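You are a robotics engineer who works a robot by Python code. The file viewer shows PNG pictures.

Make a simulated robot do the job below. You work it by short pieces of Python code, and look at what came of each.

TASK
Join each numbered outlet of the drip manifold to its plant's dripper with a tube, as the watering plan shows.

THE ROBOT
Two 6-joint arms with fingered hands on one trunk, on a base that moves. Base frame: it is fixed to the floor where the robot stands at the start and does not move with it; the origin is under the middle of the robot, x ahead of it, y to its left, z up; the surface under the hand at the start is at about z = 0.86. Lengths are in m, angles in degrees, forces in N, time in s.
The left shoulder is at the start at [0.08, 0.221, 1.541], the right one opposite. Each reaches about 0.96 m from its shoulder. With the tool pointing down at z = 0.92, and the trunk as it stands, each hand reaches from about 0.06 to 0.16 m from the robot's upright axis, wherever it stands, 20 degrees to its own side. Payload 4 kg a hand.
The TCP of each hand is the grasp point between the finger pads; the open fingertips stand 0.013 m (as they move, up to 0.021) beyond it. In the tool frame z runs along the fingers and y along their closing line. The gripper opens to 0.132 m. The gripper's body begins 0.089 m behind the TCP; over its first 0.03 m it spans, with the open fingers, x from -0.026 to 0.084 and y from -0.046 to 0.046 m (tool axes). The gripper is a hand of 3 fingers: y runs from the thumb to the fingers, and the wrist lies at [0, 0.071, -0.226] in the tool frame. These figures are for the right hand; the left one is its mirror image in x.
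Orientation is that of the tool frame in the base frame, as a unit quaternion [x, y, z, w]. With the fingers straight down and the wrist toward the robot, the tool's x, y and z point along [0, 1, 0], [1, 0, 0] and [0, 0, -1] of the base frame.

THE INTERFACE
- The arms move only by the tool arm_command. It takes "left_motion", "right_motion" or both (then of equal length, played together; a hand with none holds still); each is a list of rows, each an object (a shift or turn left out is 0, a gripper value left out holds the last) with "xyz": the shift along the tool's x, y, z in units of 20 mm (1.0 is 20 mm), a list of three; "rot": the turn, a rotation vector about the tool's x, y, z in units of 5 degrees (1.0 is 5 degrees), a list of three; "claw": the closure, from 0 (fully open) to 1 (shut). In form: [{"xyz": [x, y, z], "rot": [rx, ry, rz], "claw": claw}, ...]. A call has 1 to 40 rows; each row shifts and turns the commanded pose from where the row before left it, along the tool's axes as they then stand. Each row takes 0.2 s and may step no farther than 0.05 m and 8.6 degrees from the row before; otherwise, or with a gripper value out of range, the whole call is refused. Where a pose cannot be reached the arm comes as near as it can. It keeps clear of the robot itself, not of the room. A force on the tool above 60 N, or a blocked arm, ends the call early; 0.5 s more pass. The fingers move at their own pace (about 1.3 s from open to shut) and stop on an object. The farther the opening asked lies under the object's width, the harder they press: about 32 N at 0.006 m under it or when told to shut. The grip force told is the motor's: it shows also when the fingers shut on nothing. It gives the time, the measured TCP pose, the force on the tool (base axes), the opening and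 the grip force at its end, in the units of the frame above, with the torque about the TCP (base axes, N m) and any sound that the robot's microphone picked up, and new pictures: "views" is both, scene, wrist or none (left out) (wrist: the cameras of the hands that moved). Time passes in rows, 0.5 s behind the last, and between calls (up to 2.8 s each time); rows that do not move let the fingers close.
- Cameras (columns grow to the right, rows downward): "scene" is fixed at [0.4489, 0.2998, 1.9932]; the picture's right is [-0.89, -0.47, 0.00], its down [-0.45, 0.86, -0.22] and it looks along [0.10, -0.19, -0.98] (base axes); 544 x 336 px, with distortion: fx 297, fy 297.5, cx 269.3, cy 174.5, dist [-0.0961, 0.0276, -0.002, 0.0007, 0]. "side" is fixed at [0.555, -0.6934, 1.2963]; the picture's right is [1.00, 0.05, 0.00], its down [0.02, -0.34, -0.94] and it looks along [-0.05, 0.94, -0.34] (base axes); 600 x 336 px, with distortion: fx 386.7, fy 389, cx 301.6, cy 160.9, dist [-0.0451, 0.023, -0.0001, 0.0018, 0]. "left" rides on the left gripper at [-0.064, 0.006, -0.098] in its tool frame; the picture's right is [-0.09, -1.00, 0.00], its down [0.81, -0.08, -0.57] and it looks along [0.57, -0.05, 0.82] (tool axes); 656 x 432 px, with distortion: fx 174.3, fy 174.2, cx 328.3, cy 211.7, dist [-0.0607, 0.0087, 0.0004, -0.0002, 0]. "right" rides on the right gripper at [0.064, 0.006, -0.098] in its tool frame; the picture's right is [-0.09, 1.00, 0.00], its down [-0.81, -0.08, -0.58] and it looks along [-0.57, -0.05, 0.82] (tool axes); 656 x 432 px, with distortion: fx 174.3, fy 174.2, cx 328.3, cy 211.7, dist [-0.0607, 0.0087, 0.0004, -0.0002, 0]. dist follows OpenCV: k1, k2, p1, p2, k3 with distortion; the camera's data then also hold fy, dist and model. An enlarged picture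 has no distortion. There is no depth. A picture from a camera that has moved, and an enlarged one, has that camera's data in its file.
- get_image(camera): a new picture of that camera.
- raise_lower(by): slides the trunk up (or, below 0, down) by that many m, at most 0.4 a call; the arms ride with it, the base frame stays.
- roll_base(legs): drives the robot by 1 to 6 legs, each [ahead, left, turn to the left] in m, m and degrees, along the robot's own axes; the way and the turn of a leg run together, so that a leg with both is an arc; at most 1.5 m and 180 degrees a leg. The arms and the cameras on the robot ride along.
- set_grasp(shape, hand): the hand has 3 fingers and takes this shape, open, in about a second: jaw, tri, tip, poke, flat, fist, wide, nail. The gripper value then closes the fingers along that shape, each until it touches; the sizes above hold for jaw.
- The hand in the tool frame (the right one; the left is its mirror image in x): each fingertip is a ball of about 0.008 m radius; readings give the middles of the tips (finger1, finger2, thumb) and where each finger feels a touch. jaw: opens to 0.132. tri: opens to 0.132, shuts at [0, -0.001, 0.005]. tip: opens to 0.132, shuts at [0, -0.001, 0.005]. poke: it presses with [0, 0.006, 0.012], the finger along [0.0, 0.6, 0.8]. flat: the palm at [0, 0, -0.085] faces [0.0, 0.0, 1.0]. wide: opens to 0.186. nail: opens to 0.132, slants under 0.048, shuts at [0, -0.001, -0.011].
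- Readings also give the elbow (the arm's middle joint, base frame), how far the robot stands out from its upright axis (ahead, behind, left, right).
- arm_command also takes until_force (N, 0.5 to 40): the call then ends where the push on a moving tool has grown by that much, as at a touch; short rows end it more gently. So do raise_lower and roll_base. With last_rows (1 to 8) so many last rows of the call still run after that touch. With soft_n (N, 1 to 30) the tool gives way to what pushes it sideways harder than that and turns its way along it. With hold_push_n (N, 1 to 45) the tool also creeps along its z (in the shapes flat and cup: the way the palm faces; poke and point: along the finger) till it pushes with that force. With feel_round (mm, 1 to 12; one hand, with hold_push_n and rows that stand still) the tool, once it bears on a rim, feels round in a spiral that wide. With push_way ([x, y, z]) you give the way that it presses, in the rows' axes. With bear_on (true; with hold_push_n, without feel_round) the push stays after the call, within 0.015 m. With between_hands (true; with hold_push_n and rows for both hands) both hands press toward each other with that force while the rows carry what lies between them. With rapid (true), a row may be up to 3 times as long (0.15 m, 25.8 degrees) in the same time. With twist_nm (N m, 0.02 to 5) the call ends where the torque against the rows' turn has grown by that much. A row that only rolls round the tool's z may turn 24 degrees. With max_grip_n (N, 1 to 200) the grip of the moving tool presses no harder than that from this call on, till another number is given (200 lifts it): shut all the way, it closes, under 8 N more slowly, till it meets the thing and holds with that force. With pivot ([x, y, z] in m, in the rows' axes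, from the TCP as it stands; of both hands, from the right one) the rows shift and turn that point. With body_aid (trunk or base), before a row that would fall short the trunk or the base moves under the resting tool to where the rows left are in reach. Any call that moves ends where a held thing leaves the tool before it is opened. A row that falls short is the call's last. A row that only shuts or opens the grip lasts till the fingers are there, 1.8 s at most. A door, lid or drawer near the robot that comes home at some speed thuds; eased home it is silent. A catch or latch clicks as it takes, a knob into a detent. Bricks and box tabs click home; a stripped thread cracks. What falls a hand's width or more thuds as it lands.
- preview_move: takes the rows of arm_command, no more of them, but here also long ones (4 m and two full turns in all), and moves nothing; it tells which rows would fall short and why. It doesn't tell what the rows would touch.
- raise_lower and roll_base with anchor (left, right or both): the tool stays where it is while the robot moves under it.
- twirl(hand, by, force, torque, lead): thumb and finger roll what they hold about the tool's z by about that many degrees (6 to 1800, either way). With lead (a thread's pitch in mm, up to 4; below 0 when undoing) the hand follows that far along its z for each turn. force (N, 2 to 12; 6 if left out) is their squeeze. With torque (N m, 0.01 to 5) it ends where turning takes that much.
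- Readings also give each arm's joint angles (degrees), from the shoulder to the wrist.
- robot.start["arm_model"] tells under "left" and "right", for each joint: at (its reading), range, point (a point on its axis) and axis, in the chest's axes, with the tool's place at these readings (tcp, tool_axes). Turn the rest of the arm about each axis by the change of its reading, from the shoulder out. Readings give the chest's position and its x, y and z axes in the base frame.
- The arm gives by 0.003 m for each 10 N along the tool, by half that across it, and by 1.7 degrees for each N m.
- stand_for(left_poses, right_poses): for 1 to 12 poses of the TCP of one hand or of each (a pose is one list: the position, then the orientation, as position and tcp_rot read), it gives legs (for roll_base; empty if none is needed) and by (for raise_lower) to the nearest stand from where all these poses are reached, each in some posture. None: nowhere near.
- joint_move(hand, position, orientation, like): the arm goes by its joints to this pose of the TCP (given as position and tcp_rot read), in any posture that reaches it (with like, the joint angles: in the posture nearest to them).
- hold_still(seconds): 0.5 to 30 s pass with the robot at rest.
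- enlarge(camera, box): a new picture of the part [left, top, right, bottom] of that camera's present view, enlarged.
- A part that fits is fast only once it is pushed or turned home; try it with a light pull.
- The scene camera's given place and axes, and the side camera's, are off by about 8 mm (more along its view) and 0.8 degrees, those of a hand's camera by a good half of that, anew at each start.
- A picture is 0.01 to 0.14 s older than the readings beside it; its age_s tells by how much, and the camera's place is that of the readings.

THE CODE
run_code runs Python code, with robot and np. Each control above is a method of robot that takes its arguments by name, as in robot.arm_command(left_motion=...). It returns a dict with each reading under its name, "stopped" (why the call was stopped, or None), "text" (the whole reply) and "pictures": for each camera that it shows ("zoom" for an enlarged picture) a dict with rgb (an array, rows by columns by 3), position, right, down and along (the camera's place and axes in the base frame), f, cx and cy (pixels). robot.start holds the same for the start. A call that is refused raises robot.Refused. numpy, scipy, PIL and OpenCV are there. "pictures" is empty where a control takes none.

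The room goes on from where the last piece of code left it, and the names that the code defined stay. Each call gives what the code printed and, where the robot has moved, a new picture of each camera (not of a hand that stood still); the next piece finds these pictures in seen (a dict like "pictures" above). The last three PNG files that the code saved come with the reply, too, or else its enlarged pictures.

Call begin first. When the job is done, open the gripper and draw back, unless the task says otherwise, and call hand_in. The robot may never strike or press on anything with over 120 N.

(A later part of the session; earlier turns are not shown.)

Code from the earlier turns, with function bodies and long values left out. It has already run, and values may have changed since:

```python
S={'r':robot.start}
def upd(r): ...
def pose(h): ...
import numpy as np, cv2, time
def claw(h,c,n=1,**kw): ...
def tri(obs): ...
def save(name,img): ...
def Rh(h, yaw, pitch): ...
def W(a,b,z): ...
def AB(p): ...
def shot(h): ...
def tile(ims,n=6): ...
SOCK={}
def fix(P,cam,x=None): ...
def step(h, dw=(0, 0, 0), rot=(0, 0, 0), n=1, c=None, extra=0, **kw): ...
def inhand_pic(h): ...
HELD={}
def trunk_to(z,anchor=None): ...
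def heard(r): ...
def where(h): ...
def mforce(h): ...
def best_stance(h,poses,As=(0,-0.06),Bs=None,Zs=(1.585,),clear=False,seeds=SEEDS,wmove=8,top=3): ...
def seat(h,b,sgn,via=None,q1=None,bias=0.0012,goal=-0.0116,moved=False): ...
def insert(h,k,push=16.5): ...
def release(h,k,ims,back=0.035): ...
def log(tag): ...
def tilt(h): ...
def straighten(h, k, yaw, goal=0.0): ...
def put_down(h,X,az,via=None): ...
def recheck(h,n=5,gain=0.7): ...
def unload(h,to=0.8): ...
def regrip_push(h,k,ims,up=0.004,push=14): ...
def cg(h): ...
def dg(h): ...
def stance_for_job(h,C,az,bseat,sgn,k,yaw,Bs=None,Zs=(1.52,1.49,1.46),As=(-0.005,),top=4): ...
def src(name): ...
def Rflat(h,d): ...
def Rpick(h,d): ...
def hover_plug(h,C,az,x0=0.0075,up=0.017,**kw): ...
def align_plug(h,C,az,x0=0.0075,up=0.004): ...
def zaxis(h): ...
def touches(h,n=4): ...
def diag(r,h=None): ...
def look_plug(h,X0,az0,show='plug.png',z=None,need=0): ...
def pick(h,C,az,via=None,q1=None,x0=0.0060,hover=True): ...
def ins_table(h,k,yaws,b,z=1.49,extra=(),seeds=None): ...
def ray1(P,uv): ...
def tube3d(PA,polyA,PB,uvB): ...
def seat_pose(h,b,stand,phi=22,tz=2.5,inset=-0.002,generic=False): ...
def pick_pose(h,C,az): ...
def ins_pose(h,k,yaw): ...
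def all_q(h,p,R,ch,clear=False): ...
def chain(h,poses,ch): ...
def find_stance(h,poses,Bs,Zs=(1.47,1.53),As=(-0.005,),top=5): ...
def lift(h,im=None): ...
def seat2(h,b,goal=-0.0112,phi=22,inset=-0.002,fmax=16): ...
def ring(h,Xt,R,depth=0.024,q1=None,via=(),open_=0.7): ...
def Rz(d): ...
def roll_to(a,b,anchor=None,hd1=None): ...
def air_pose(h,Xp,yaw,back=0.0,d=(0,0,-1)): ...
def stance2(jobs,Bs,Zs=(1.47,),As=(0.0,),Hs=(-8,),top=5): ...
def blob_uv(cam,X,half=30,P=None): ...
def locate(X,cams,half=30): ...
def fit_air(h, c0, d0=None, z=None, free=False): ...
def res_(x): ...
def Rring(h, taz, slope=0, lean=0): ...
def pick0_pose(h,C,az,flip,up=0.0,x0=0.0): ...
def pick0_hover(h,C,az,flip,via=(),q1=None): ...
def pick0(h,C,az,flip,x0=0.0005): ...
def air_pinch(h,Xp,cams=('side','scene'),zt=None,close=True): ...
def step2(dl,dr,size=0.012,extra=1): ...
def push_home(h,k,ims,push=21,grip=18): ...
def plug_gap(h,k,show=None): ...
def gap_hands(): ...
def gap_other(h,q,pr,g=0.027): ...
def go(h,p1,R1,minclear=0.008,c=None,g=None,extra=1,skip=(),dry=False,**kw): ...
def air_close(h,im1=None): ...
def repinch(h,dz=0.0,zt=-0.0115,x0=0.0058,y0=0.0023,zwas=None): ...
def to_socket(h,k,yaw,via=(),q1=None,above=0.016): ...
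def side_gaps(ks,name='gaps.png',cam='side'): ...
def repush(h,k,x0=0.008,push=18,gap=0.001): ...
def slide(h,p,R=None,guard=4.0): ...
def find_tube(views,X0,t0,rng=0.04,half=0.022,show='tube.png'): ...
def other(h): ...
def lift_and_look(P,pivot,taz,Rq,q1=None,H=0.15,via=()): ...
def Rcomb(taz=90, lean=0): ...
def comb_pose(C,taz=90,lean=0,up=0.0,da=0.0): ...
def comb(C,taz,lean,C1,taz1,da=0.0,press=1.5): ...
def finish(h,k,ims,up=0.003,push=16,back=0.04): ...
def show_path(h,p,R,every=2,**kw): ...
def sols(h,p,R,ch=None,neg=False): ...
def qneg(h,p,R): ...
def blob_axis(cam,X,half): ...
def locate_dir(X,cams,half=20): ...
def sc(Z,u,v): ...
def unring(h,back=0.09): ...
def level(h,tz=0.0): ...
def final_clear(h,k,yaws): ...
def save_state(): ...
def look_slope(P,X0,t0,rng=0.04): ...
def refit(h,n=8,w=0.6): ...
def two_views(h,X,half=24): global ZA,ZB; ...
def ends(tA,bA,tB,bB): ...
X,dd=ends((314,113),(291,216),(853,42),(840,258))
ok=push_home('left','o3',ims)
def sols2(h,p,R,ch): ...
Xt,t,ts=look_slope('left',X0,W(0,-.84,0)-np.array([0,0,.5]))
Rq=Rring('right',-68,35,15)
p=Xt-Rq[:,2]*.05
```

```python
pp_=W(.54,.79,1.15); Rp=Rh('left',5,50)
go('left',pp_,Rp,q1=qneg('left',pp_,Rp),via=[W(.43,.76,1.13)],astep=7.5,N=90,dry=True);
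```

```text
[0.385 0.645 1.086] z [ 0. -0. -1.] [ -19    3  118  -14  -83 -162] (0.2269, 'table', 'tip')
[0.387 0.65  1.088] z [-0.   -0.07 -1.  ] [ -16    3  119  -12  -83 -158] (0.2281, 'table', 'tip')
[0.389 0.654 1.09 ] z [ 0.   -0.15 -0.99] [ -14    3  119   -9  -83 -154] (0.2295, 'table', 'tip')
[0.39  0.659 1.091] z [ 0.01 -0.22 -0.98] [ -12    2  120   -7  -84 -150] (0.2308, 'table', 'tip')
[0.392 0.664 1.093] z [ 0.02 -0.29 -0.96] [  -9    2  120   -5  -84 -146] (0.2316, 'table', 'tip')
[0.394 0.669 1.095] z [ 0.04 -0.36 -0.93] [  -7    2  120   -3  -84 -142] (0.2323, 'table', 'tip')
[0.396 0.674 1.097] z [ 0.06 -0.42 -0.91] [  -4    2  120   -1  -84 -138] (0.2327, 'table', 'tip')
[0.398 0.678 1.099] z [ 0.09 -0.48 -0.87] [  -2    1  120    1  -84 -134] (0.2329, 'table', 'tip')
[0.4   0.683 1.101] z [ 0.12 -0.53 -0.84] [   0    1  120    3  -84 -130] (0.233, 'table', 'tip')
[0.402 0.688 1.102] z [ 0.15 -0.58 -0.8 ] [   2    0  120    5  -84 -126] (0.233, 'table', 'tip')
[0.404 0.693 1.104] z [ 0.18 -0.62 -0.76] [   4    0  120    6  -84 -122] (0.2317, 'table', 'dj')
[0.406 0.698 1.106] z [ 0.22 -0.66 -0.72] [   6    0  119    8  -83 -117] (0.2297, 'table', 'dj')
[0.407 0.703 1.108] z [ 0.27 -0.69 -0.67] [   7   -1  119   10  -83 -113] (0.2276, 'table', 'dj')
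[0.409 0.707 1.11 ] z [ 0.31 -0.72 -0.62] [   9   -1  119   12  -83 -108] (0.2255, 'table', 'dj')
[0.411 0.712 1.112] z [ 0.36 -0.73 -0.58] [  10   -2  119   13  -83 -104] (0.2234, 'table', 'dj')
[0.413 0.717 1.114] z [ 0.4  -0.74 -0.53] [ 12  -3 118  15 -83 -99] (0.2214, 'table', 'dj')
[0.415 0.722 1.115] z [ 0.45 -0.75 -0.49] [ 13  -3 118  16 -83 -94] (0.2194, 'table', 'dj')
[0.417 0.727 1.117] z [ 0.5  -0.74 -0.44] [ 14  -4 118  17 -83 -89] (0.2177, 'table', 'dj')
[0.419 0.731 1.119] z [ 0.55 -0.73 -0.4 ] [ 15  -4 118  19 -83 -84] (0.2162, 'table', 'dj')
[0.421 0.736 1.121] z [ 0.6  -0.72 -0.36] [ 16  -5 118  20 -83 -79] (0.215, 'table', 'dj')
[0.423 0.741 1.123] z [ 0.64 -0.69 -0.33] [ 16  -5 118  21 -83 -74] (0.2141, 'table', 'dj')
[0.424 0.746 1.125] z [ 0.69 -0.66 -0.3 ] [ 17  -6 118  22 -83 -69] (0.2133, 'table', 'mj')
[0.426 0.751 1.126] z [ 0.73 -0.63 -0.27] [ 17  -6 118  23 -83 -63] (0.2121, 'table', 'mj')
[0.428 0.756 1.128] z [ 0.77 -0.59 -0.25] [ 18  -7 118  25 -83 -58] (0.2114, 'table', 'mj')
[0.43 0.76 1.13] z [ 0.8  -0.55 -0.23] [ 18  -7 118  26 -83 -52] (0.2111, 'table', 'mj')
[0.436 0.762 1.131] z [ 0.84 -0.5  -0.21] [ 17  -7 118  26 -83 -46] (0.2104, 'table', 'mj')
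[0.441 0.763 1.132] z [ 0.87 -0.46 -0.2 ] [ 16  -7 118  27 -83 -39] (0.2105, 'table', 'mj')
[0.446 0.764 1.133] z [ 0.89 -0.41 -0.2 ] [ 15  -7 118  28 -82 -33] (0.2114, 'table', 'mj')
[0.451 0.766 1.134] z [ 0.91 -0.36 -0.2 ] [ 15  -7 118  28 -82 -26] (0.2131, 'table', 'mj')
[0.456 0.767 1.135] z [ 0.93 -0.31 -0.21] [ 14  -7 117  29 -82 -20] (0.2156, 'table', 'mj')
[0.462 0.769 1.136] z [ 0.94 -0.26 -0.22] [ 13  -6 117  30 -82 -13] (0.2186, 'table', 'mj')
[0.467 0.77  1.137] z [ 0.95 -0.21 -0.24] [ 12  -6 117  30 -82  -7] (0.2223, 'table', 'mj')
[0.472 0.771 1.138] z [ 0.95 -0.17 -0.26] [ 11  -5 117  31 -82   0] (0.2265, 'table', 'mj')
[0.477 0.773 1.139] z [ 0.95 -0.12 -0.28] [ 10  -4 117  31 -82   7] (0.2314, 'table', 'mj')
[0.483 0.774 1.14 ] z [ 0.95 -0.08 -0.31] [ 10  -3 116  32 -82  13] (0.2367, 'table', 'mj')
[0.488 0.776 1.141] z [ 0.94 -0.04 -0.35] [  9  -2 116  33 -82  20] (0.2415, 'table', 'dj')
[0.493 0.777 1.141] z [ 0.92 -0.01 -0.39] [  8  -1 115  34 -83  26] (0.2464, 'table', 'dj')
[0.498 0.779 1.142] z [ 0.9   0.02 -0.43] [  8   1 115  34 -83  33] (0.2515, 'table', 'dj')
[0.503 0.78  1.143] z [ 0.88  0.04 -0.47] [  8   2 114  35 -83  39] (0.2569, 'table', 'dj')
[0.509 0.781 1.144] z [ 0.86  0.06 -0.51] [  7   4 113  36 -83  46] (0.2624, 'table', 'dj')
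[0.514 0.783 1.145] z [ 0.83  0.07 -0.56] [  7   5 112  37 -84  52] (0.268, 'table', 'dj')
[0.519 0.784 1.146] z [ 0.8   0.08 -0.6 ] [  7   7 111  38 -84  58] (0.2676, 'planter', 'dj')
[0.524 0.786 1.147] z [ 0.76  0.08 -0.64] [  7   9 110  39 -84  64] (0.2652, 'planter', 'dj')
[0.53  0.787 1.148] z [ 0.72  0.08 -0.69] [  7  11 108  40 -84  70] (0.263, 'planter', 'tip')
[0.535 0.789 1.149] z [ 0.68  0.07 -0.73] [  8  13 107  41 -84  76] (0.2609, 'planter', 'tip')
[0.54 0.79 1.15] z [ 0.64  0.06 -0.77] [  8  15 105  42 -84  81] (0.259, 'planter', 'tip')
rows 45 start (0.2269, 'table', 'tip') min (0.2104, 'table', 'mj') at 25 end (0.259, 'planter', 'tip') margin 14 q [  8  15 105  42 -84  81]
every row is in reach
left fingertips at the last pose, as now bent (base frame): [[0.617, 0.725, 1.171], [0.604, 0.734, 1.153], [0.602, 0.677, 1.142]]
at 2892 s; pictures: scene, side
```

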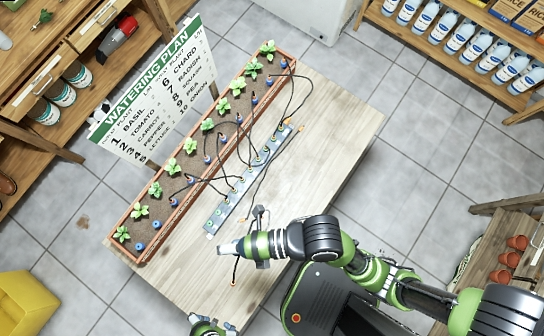

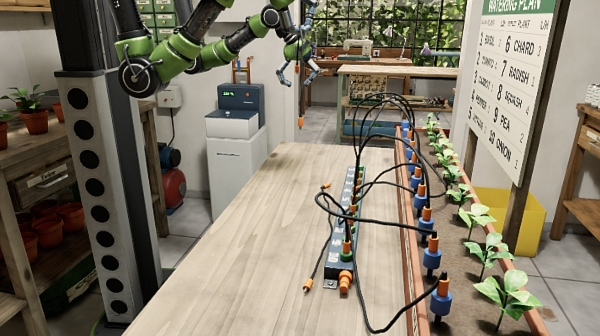

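```python
go('left',pp_,Rp,q1=qneg('left',pp_,Rp),via=[W(.43,.76,1.13)],astep=7.5,N=90)
roll_to(-.07,.46,anchor='right',hd1=0)
trunk_to(1.49,'right')
print(AB(pose('right')[0]),AB(pose('left')[0]),S['r']['right_joint angles'])
pr=W(.585,.50,1.27); Rr=Rring('right',-44,0,38)
go('right',pr,Rr,step=.012,dry=True);
```

```text
rows 45 start (0.2269, 'table', 'tip') min (0.2104, 'table', 'mj') at 25 end (0.259, 'planter', 'tip') margin 14 q [  8  15 105  42 -84  81]
base [-0.07   0.454] -0.3 None
[0.4582 0.4324 1.272 ] [0.567  0.7716 1.1025] [-3.0, 7.2, 0.0, 144.8, 31.2, -77.9, 165.4]
[0.458 0.432 1.272] z [ 0.51  0.34 -0.79] [ -3   7 145  31 -78 165] (0.2295, 'table', 'elbow')
[0.469 0.438 1.272] z [ 0.51  0.35 -0.79] [ -3   9 143  31 -77 165] (0.2269, 'table', 'elbow')
[0.479 0.444 1.272] z [ 0.51  0.35 -0.79] [ -4  10 141  31 -77 165] (0.2247, 'table', 'elbow')
[0.49  0.449 1.271] z [ 0.5   0.36 -0.79] [ -4  11 139  31 -76 164] (0.223, 'table', 'elbow')
[0.5   0.455 1.271] z [ 0.5   0.36 -0.79] [ -5  13 136  31 -75 164] (0.2217, 'table', 'elbow')
[0.511 0.461 1.271] z [ 0.5   0.36 -0.79] [ -5  14 134  31 -74 164] (0.2209, 'table', 'elbow')
[0.522 0.466 1.271] z [ 0.5   0.36 -0.79] [ -5  15 132  32 -74 163] (0.2205, 'table', 'elbow')
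[0.532 0.472 1.271] z [ 0.49  0.37 -0.79] [ -6  16 130  32 -73 163] (0.2205, 'table', 'elbow')
[0.543 0.477 1.271] z [ 0.49  0.37 -0.79] [ -6  18 128  32 -72 162] (0.221, 'table', 'elbow')
[0.553 0.483 1.27 ] z [ 0.49  0.37 -0.79] [ -6  19 125  32 -71 162] (0.2219, 'table', 'elbow')
[0.564 0.489 1.27 ] z [ 0.49  0.38 -0.79] [ -7  20 123  32 -71 161] (0.2232, 'table', 'elbow')
[0.574 0.494 1.27 ] z [ 0.49  0.38 -0.79] [ -7  22 121  32 -70 161] (0.225, 'table', 'elbow')
[0.585 0.5   1.27 ] z [ 0.48  0.38 -0.79] [ -7  23 118  32 -69 160] (0.2272, 'table', 'elbow')
rows 12 start (0.2295, 'table', 'elbow') min (0.2205, 'table', 'elbow') at 6 end (0.2272, 'table', 'elbow') margin 4 q [ -7  23 118  32 -69 160]
every row is in reach
right fingertips at the last pose, as now bent (base frame): [[0.647, 0.397, 1.276], [0.634, 0.417, 1.276], [0.646, 0.411, 1.283]]
at 2905 s; pictures: scene, left, side
```

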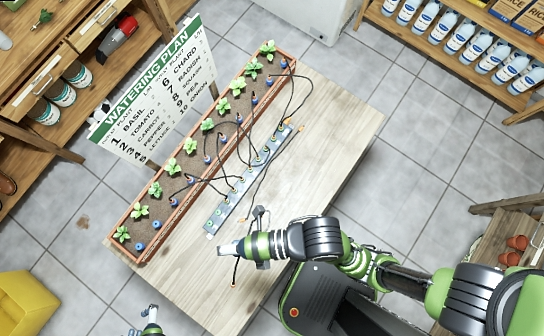

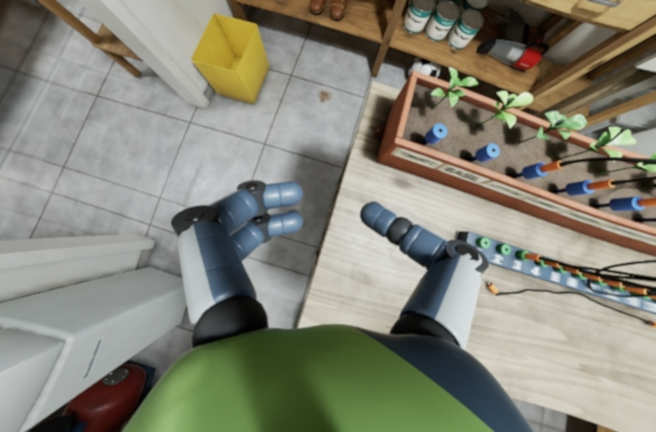

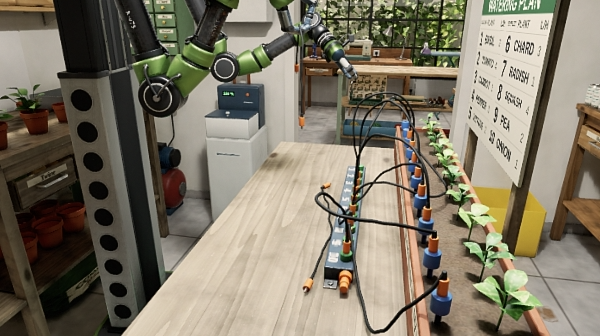

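```python
pr=W(.57,.505,1.27)
go('right',pr,Rr,step=.012,extra=6)
robot.hold_still(seconds=2)
X=locate(pr+W(.01,-.09,-.235),['side','right'],half=22)
print(AB(X-pr))
```

```text
rows 12 start (0.2295, 'table', 'elbow') min (0.2207, 'table', 'elbow') at 7 end (0.2251, 'table', 'elbow') margin 4 q [ -8  22 121  31 -69 161]
Traceback (most recent call last):
  File "code362", line 4, in <module>
    X=locate(pr+W(.01,-.09,-.235),['side','right'],half=22)
Short: plug not located
at 2912 s; pictures: scene, right, side, loc.png
```

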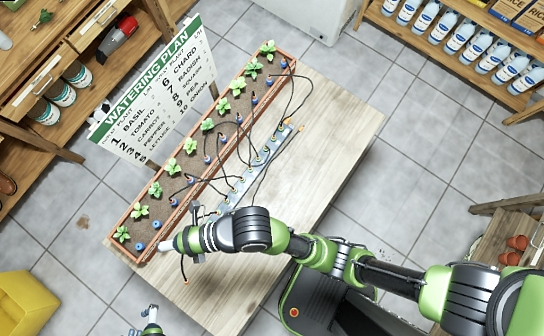

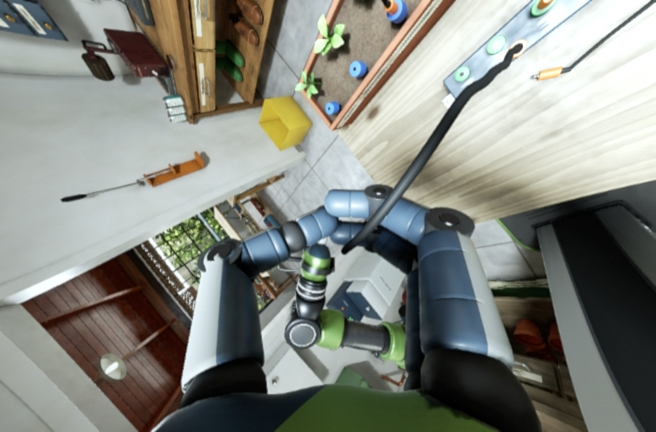

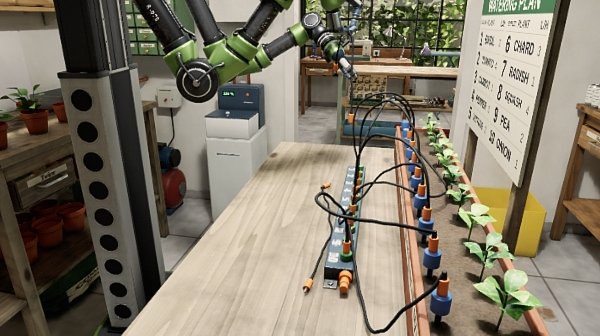

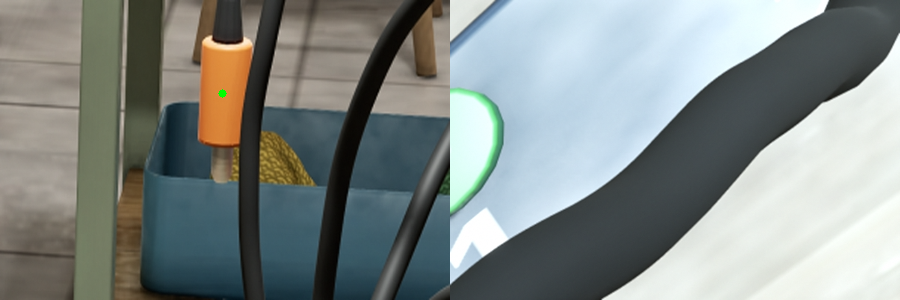

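```python
Ps=fix(shot('side'),'side'); Pr=fix(shot('right'),'right')
X=np.array(tri([(Ps,(351,118)),(Pr,(519,48))])); print(AB(X),AB(X-pr))
X=locate(X,['side','right'],half=16)
print(AB(X-pr))
```

```text
[0.581  0.3882 1.0549] [ 0.011  -0.1168 -0.2151]
  located [0.5792 0.3898 1.0536] miss mm [0.8 0.8]
[ 0.0092 -0.1152 -0.2164]
at 2912 s; pictures: loc.png
```

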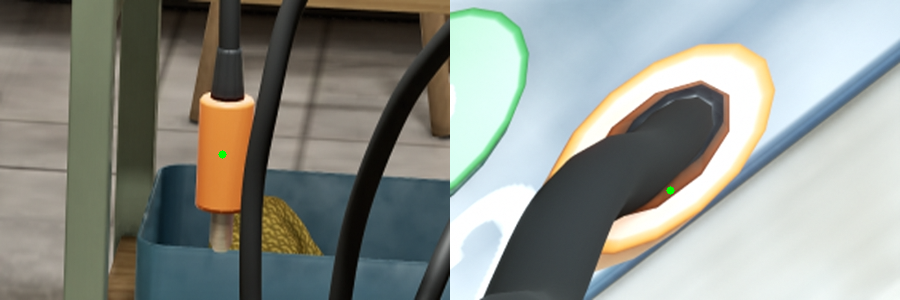

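```python
step('right',W(0,.015,0),n=4,extra=4); X=X+W(0,.015,0)
claw('left',.8,n=2)
pa,Ra=air_pose('left',X,-16,back=.06)
go('left',pa,Ra,q1=qneg('left',pa,Ra),via=[W(.45,.66,1.04),W(.45,.52,1.04)],dry=True);
```

```text
[0.567 0.772 1.102] z [ 0.64  0.06 -0.76] [  8  14 106  42 -84  82] (0.2055, 'planter', 'tip')
[0.552 0.757 1.094] z [ 0.69  0.   -0.72] [  8  10 108  46 -82  76] (0.2092, 'planter', 'tip')
[0.536 0.743 1.086] z [ 0.73 -0.05 -0.68] [  9   6 110  50 -81  69] (0.2138, 'table', 'dj')
[0.521 0.728 1.078] z [ 0.77 -0.11 -0.63] [  9   2 111  54 -79  63] (0.2032, 'table', 'dj')
[0.506 0.713 1.07 ] z [ 0.8  -0.15 -0.58] [  9  -2 112  58 -77  57] (0.1934, 'table', 'dj')
[0.491 0.699 1.062] z [ 0.82 -0.2  -0.53] [  9  -6 113  62 -76  50] (0.1838, 'table', 'dj')
[0.475 0.684 1.054] z [ 0.84 -0.24 -0.48] [  9  -9 113  65 -74  44] (0.1743, 'table', 'dj')
[0.46  0.67  1.045] z [ 0.86 -0.27 -0.43] [  9 -12 112  69 -72  37] (0.1649, 'table', 'dj')
[0.45  0.653 1.04 ] z [ 0.88 -0.29 -0.38] [  7 -15 112  72 -69  31] (0.1584, 'table', 'dj')
[0.45 0.63 1.04] z [ 0.89 -0.32 -0.33] [  4 -16 110  75 -66  27] (0.1573, 'table', 'dj')
[0.45  0.607 1.04 ] z [ 0.9  -0.34 -0.28] [  0 -16 109  78 -62  23] (0.1564, 'table', 'dj')
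[0.45  0.585 1.04 ] z [ 0.91 -0.35 -0.24] [ -4 -17 108  81 -57  19] (0.1556, 'table', 'dj')
[0.45  0.562 1.04 ] z [ 0.91 -0.36 -0.2 ] [ -9 -17 106  83 -53  15] (0.1537, 'table', 'wrist')
[0.45 0.54 1.04] z [ 0.92 -0.36 -0.17] [-13 -17 105  86 -48  11] (0.1465, 'table', 'wrist')
[0.452 0.518 1.04 ] z [ 0.92 -0.36 -0.13] [-18 -16 103  88 -43   8] (0.1404, 'table', 'wrist')
[0.465 0.5   1.044] z [ 0.93 -0.35 -0.1 ] [-21 -13 101  90 -39   5] (0.1352, 'table', 'wrist')
[0.478 0.481 1.047] z [ 0.94 -0.34 -0.08] [-25 -11  98  92 -35   2] (0.1316, 'table', 'wrist')
[0.491 0.463 1.05 ] z [ 0.94 -0.33 -0.06] [-28  -8  96  93 -32   0] (0.1295, 'table', 'wrist')
[0.505 0.445 1.053] z [ 0.95 -0.31 -0.03] [-30  -6  93  95 -28  -3] (0.129, 'table', 'wrist')
[0.518 0.427 1.056] z [ 0.96 -0.3  -0.02] [-33  -3  90  96 -24  -6] (0.1292, 'table', 'wrist')
[0.531 0.409 1.059] z [ 0.96 -0.28  0.  ] [-35   0  87  98 -21  -8] (0.1301, 'table', 'wrist')
rows 20 start (0.2055, 'planter', 'tip') min (0.129, 'table', 'wrist') at 18 end (0.1301, 'table', 'wrist') margin 33 q [-35   0  87  98 -21  -8]
every row is in reach
left fingertips at the last pose, as now bent (base frame): [[0.577, 0.355, 1.071], [0.577, 0.355, 1.047], [0.564, 0.315, 1.059]]
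at 2915 s; pictures: scene, right, left, side
```

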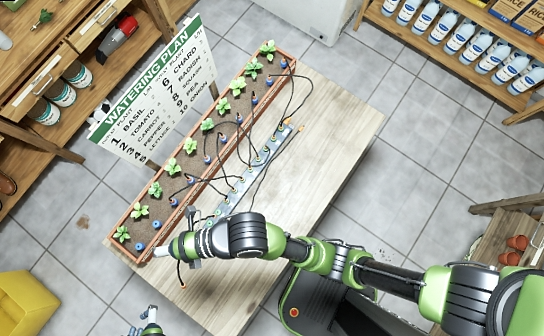

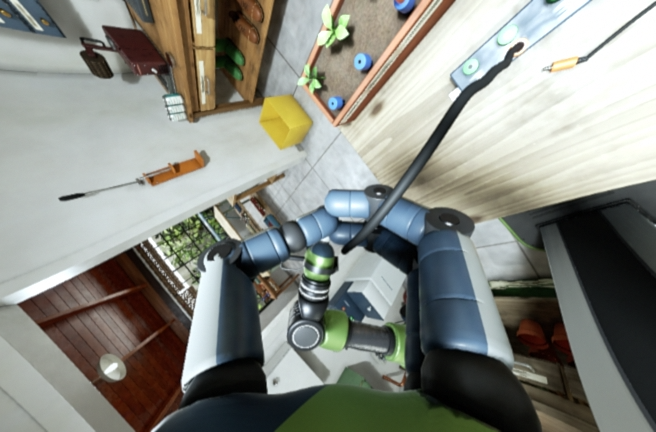

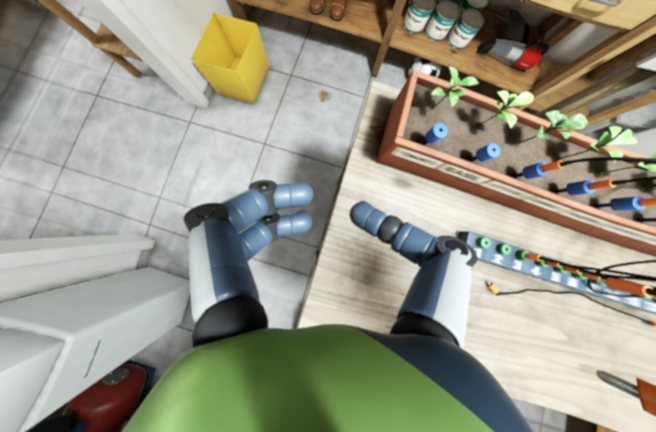

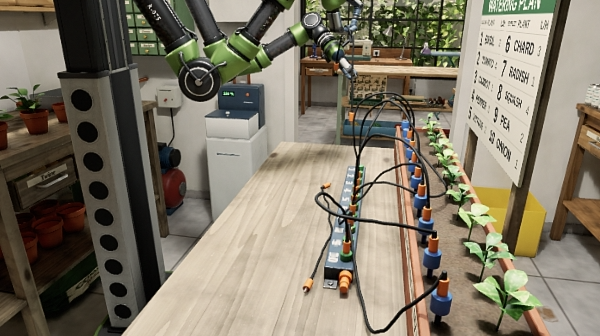

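```python
Pc=fix(shot('scene'),'scene'); Pl=fix(shot('left'),'left')
Xs=np.array(tri([(Pc,(182,286)),(Pl,(648,394))])); print('short',AB(Xs))
claw('left',.76,n=2)
go('left',pa,Ra,q1=qneg('left',pa,Ra),via=[W(.44,.67,1.03),W(.44,.52,1.03)],extra=3)
```

```text
short [0.5171 0.6035 1.1543]
rows 20 start (0.2046, 'planter', 'tip') min (0.1263, 'table', 'wrist') at 17 end (0.1301, 'table', 'wrist') margin 33 q [-35   0  87  98 -21  -8]
at 2920 s; pictures: scene, left, side
```

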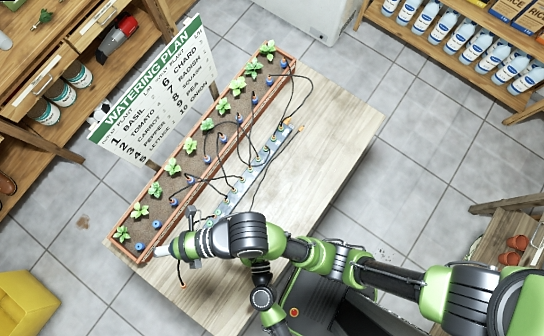

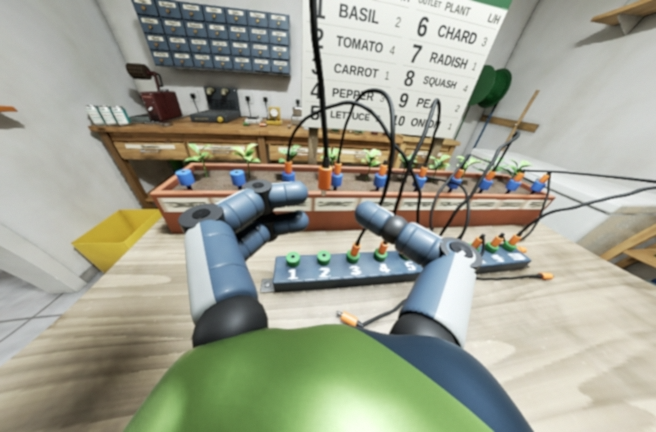

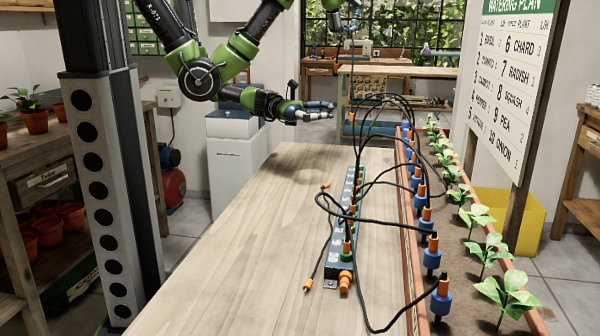

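```python
air_pinch('left',X,cams=('side',))
refit('left')
print(HELD['left'])
```

```text
located [0.5813 0.4041 1.0562] miss mm [2.2 2.2]
  air: c [ 3.1  5.7 51. ] tilt y,z [0.2 1.5] [29, 39, 21] rms 0.30
  air: c [ 3.3  5.7 51.4] tilt y,z [0.2 1.2] [29, 39, 21] rms 0.30
  air: c [  5.4  -0.2 -11.5] tilt y,z [0.2 1.5] [27, 35, 21] rms 0.53
  air: c [  5.5  -0.1 -11.4] tilt y,z [0.2 1.4] [25, 34, 21] rms 0.52
  size says dz [0.3 0.1]
  air: c [  5.9   1.4 -11.5] tilt y,z [-3.8  4.9] [28, 33, 21] rms 0.60
  light [[-10.7, 5.1, -11.3], [11.0, 6.9, -10.1], [0.9, -5.0, -11.1]]
  touches [[-11.1, 4.9, -11.3], [11.1, 7.0, -11.0], [-0.1, -5.2, -12.1]] axis z -11.6 gap 0.0057
  air: c [  5.9   1.  -11.6] tilt y,z [-4.   3.8] [24, 13, 21] rms 0.51
  air: c [  6.3   1.  -11.2] tilt y,z [-4.   3.4] [23, 15, 21] rms 0.55
  air: c [  6.3   1.  -11.2] tilt y,z [-4.   3.3] [23, 14, 21] rms 0.56
  refit z -11.6 [-11.3, -10.9, -11.9] gap 0.0057
(array([ 0.0063,  0.001 , -0.0112]), array([ 0.9959, -0.0703,  0.0575]))
at 2934 s; pictures: scene, left, side, loc.png, air.png
```

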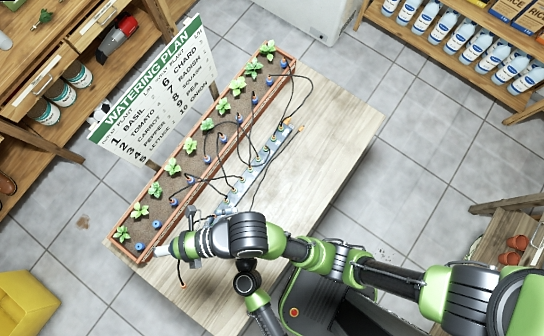

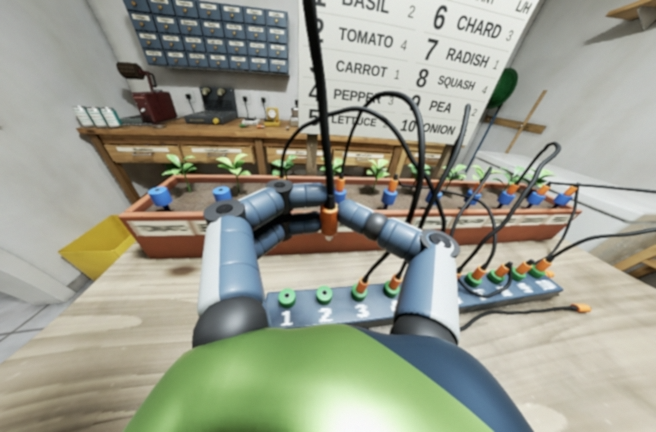

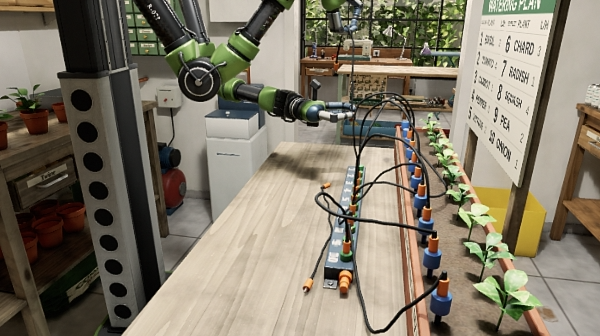

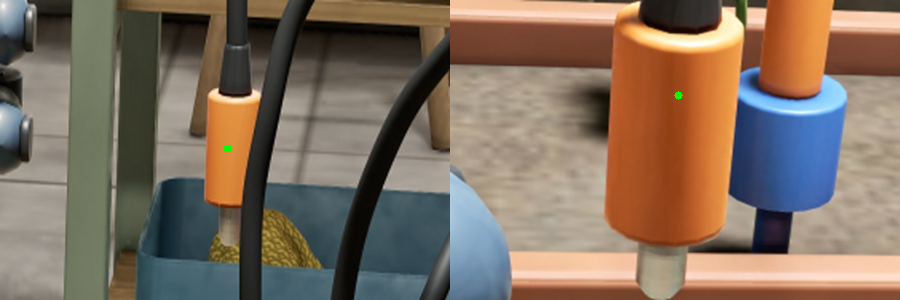

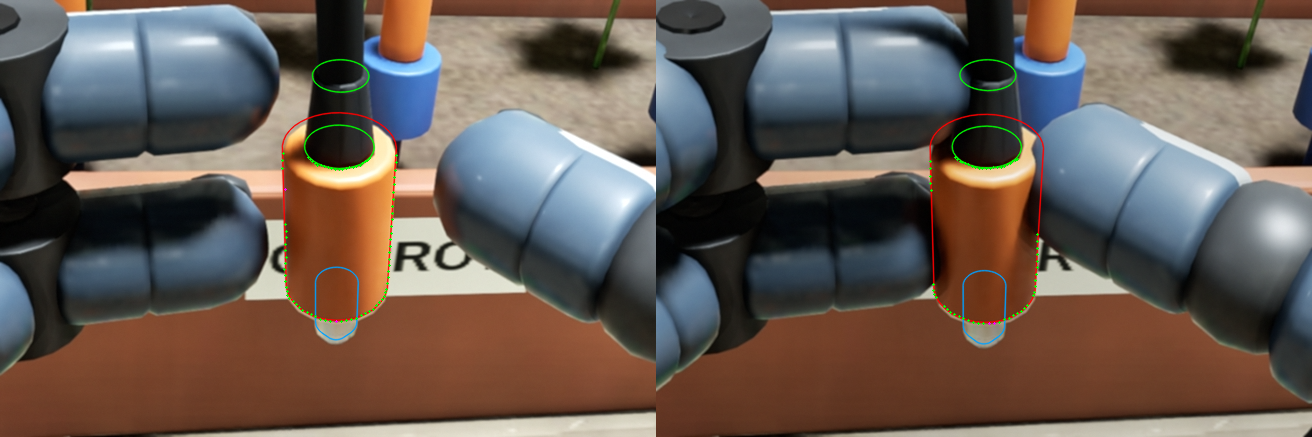

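```python
step2(W(.012,-.005,-.085),W(.02,-.012,-.12))
print(AB(pose('left')[0]),AB(pose('right')[0]),touches('left',2)[:,2], AB(mforce('left')))
im=to_socket('left','o2',-13)
print(HELD['left'],S['r']['left_joint angles'])
save('sock.png',im)
```

```text
[0.6049 0.3947 0.9766] [0.5924 0.5059 1.148 ] [-11.5 -11.2 -12.2] [ 0.0576 -0.1232  0.35  ]
rows 3 start (0.0361, 'po3', 'dj') min (0.006, 'po3', 'dj') at 3 end (0.006, 'po3', 'dj') margin 24 q [-34  25  36 140 -30 -56]
  air: c [  6.3   0.9 -11.2] tilt y,z [-4.3  3.4] [29, 13, 21] rms 0.50
(array([ 0.0063,  0.0009, -0.0112]), array([ 0.9955, -0.0742,  0.0594])) [-33.7, 24.6, 0.0, 36.2, 139.1, -30.1, -56.1]
at 2939 s; pictures: scene, right, left, side, sock.png
```

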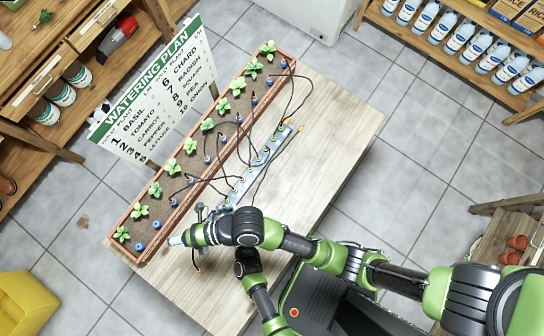

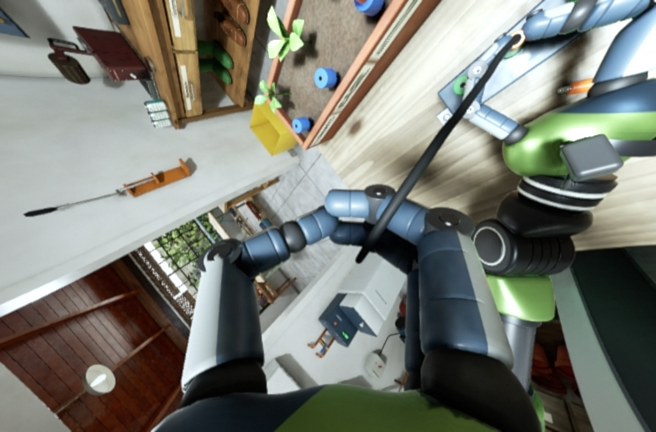

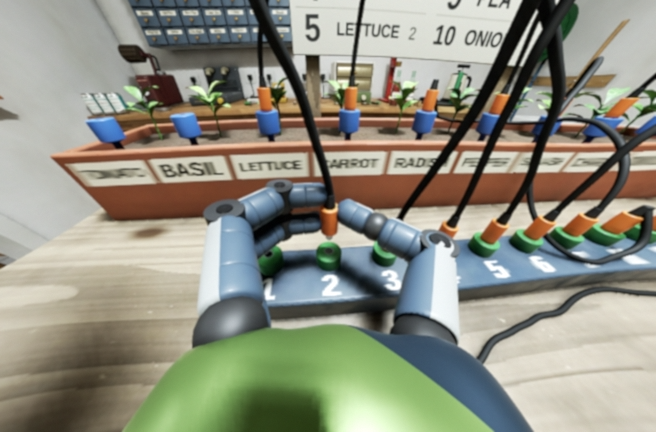

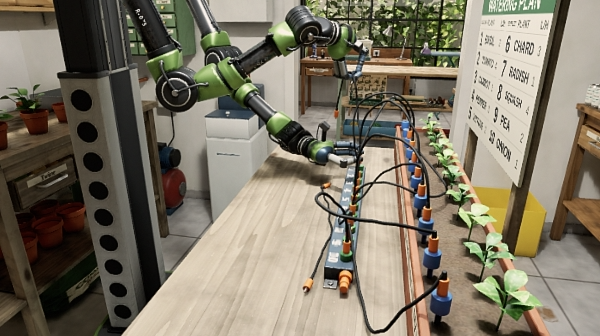

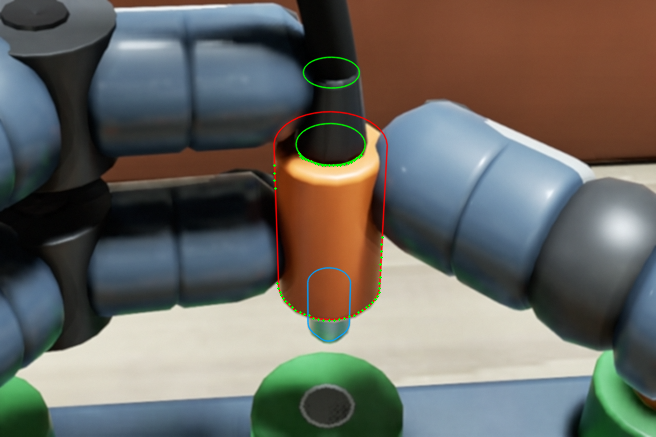

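```python
step('right',W(.005,-.005,-.03),n=5,extra=1)
refit('left')
ims=insert('left','o2')
print(AB(mforce('left')))
```

```text
air: c [  6.5   0.9 -11.1] tilt y,z [-4.1  2.7] [29, 15, 21] rms 0.54
  refit z -11.5 [-10.9, -10.8, -12.1] gap 0.0056
  hole-tip (a,b,z) mm [  0.81  -0.03 -15.84] hole-known [-0.4  -1.34] rad 3.99 rms 0.02 ok lean [-0.7  0.2]
  hole-tip (a,b,z) mm [-1.43 -0.13 -7.5 ] hole-known [-0.46  0.31] rad 3.97 rms 0.02 ok lean [-0.   0.1]
  hole-tip (a,b,z) mm [10.3  -0.56 -4.71] hole-known [8.57 1.2 ] rad 4.19 rms 0.58 BAD lean [-0.1  0.1]
  first touch: depth 1.5 mm [0.9, -0.3, -0.2] [-0.05, -0.03, 0.02] []
[-0.0739 -0.5556 -0.22  ]
at 2948 s; pictures: scene, right, left, side, ins.png
```

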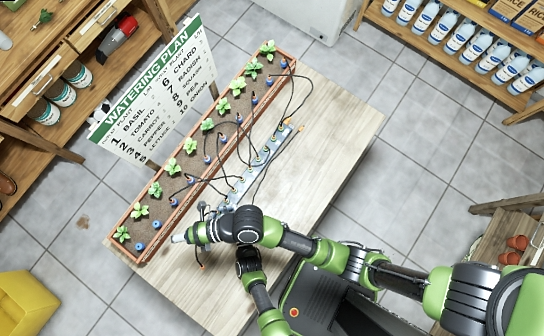

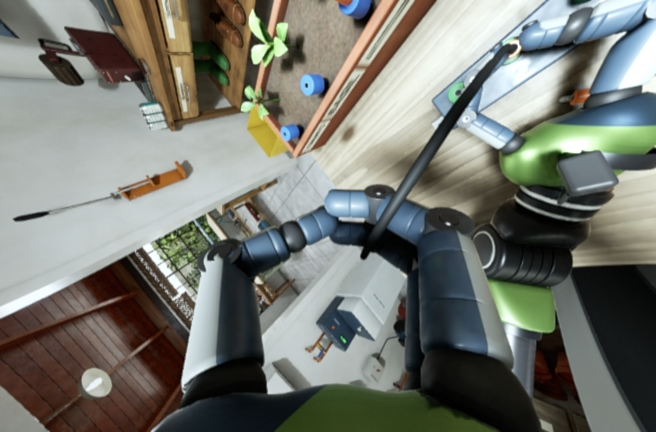

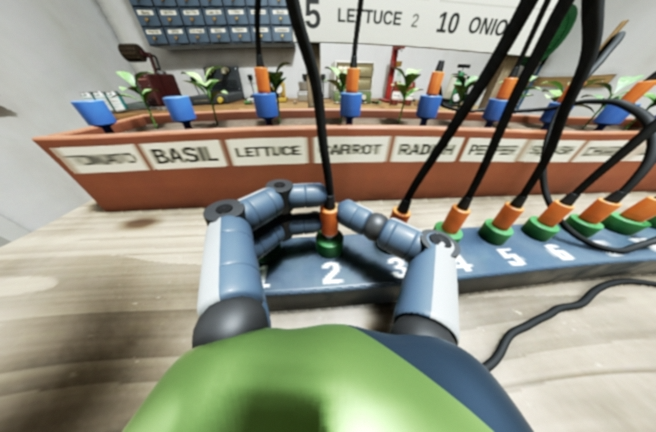

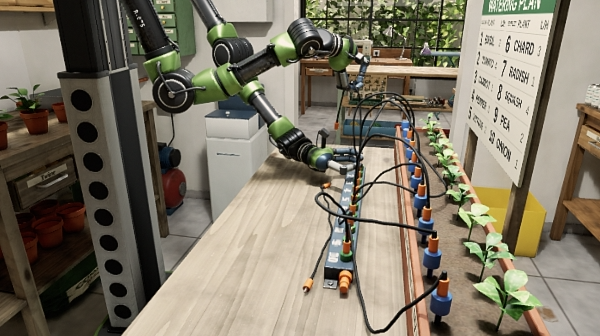

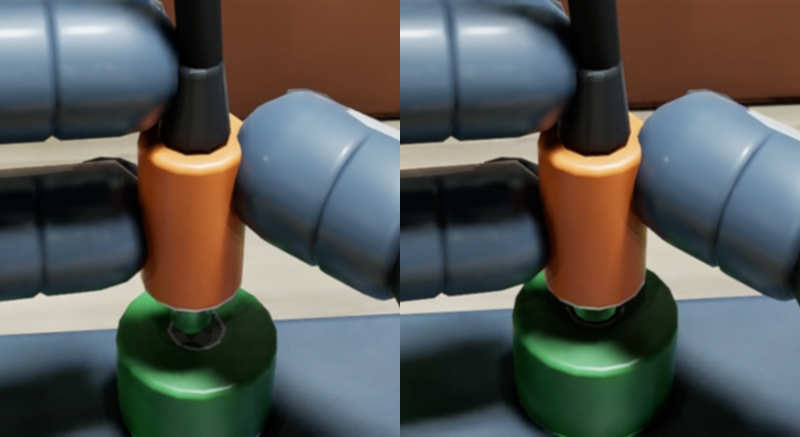

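```python
def depth(h,k):
    c,d=HELD[h]; pc,Rc=where(h); return (SOCK[k][2]-(pc+Rc@(c+d*0.0203))[2])*1000
r=step('left',[0,0,-0.005],n=6,until_force=5); print(depth('left','o2'),r['stopped'],heard(r)); F=mforce('left'); print(AB(F))
ims.append(inhand_pic('left')['rgb']); save('ins.png',tile([i[:,130:530] for i in ims[-3:]],3))
```

```text
2.2419972177404324 stopped in row 6 (left hand): the force on the tool changed by as much as was asked; the commanded pose now lies on the row's line, as far along as the tool got []
[-0.0739 -0.5556 -0.22  ]
at 2951 s; pictures: scene, side, ins.png
```

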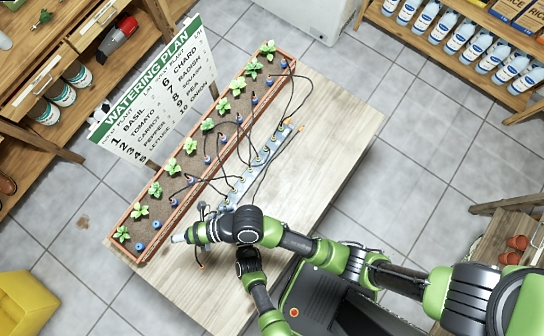

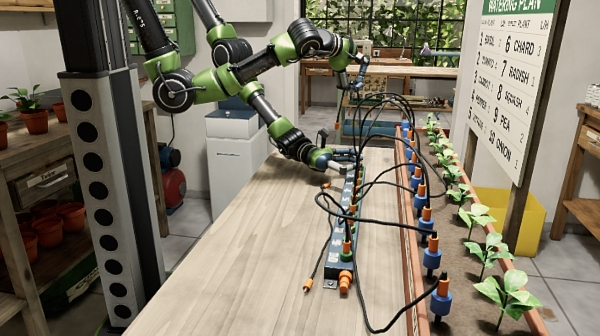

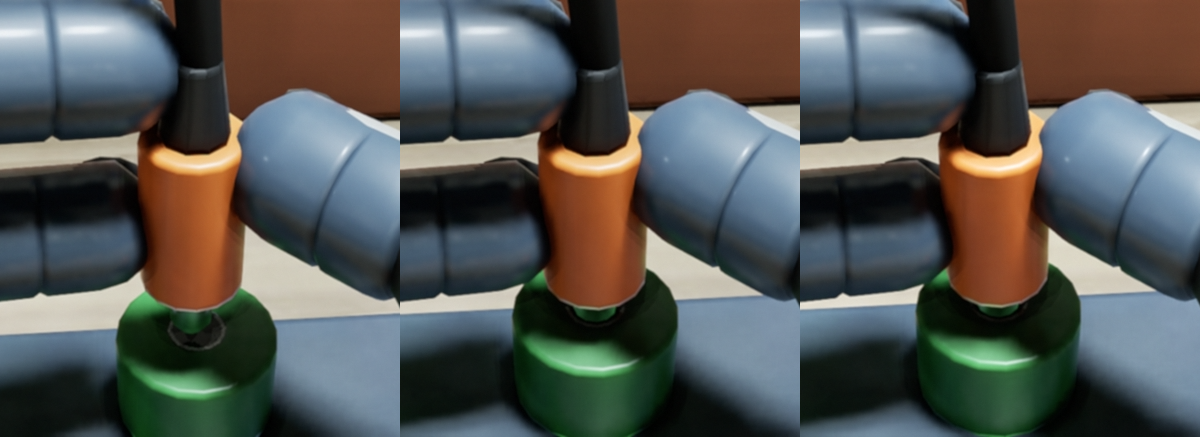

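```python
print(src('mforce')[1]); print(r['left_force'],r['left_wrist_torque'])
r=step('left',extra=4); print(AB(mforce('left')),r['left_force'],r['left_wrist_torque'],depth('left','o2'))
print(touches('left',2))
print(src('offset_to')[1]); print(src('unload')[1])
```

```text
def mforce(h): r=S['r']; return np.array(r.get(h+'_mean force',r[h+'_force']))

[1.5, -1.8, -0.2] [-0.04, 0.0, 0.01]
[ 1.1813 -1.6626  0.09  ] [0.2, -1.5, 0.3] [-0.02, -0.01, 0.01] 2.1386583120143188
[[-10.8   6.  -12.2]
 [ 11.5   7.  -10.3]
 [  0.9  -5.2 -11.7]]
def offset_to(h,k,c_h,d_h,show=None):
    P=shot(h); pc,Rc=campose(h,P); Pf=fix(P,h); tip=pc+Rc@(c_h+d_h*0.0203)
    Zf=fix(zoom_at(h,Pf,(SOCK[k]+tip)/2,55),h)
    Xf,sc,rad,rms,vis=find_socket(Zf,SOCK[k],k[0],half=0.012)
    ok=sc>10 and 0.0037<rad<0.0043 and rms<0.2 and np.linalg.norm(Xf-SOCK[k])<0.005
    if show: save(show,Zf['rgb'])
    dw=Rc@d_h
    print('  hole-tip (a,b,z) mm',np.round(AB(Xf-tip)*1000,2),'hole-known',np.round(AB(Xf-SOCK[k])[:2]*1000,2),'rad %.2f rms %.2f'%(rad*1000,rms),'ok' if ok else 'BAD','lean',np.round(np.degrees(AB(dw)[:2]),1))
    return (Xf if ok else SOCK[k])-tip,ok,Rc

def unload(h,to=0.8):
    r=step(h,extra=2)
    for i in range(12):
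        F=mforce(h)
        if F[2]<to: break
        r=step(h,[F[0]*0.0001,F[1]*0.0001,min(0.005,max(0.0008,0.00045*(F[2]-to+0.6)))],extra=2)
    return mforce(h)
at 2952 s; pictures: scene, side
```

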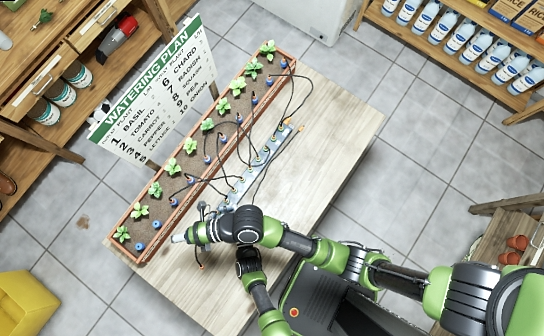

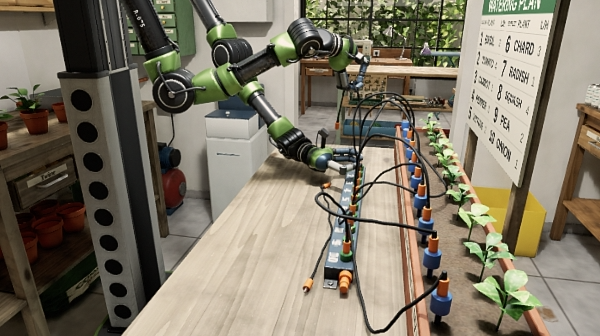

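```python
step('left',W(.0004,-.0006,0),extra=3); print(AB(mforce('left')))
r=step('left',[0,0,-0.004],n=5,until_force=5); r=step('left',extra=3); F=mforce('left'); print(depth('left','o2'),AB(F))
if np.linalg.norm(F[:2])>1.2:
    step('left',[F[0]*.0003,F[1]*.0003,0],extra=3); print(AB(mforce('left')))
ok=push_home('left','o2',ims); print(ok)
```

```text
[ 0.6469 -1.1617  0.16  ]
2.858931864395675 [ 0.5873 -1.6749  3.61  ]
[ 0.7944 -1.9287  3.63  ]
Traceback (most recent call last):
  File "code371", line 5, in <module>
    ok=push_home('left','o2',ims); print(ok)
  File "code30", line 7, in step
    return run_rows(h,rows+[{'xyz':[0,0,0]}]*extra,check=False,**kw)
Short: ['left hand out of reach, approached as far as the arm can: row 4 (row 4: the arm is stretched; short by 0.003 m and 0.0 degrees)']
at 2958 s; pictures: scene, side
```

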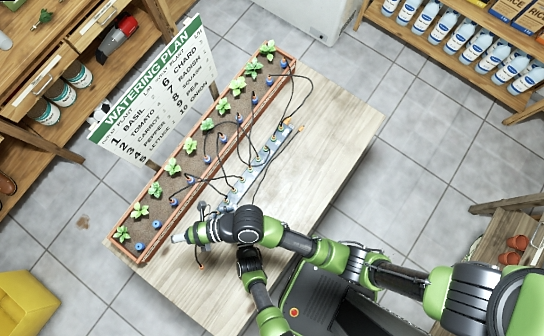

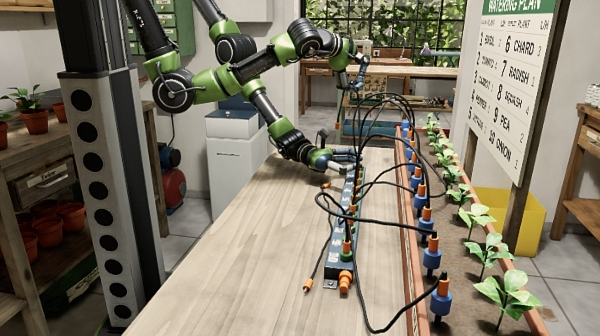

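```python
r=step('left',extra=3); print(AB(mforce('left')),depth('left','o2'),S['r']['left_joint angles'],S['r']['chest position'],heard(r))
r=step('left',[0,0,0.014],n=7,extra=3); print(AB(mforce('left')),depth('left','o2'),S['r']['left_joint angles'])
print(S['r']['right_joint angles'])
```

```text
[ 1.0559 -2.8615  5.28  ] 4.41726542847154 [-33.7, 35.1, 0.0, 11.3, 151.7, -42.6, -71.4] [-0.0054, 0.4594, 1.4902] []
[-0.1027 -0.2769 -0.07  ] -8.441284918838111 [-33.7, 25.3, 0.0, 33.1, 143.1, -32.2, -60.7]
[-7.3, 12.0, 0.0, 105.4, 41.1, -49.3, 143.4]
at 2961 s; pictures: scene, left, side
```

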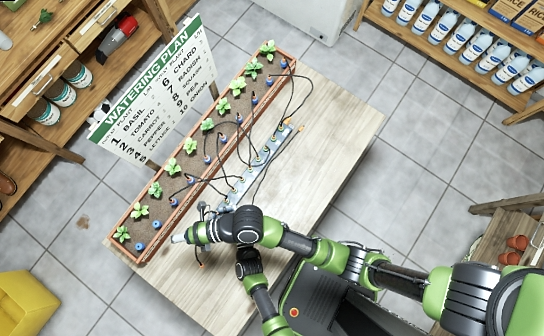

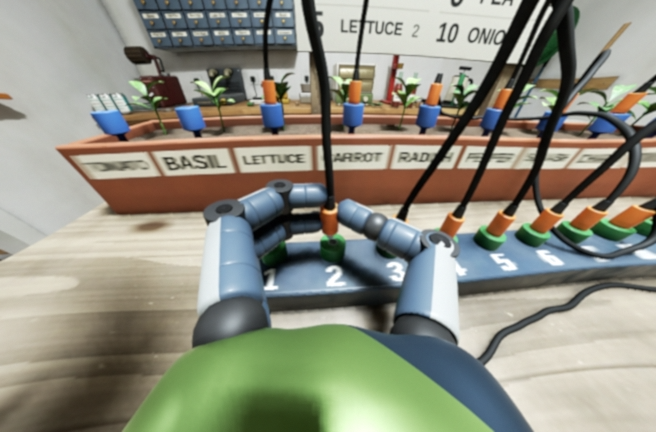

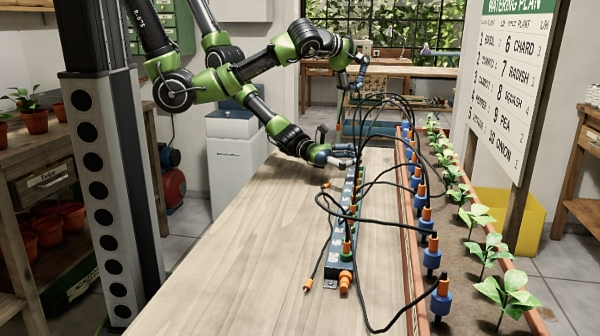

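```python
step('left',[0,0,0.008],n=3,extra=1)
trunk_to(1.455,'both')
print(S['r']['left_joint angles'],S['r']['right_joint angles'],S['r']['chest position'])
upd(robot.arm_command(left_motion=[{'claw':1.0}]*2,max_grip_n=10))
refit('left')
im=to_socket('left','o2',-13)
print(HELD['left'],S['r']['left_joint angles'])
save('sock.png',im)
```

```text
[-33.8, 18.6, 0.0, 52.2, 126.2, -23.4, -41.7] [-7.3, 14.0, 0.0, 108.7, 38.4, -53.3, 147.7] [-0.0044, 0.4606, 1.4579]
  air: c [  5.6   0.8 -11.7] tilt y,z [-4.7  6.8] [27, 13, 21] rms 0.51
  refit z -12.0 [-12.1, -10.9, -12.2] gap 0.0062
rows 2 start (0.0109, 'po3', 'dj') min (0.0053, 'po3', 'dj') at 2 end (0.0053, 'po3', 'dj') margin 45 q [-34  19  54 113 -21 -26]
  air: c [  5.6   0.8 -11.7] tilt y,z [-4.5  6.9] [28, 15, 21] rms 0.52
(array([ 0.0056,  0.0008, -0.0117]), array([ 0.9896, -0.0786,  0.1205])) [-33.7, 19.1, 0.0, 53.9, 113.1, -20.7, -26.6]
at 2968 s; pictures: scene, left, side, sock.png
```

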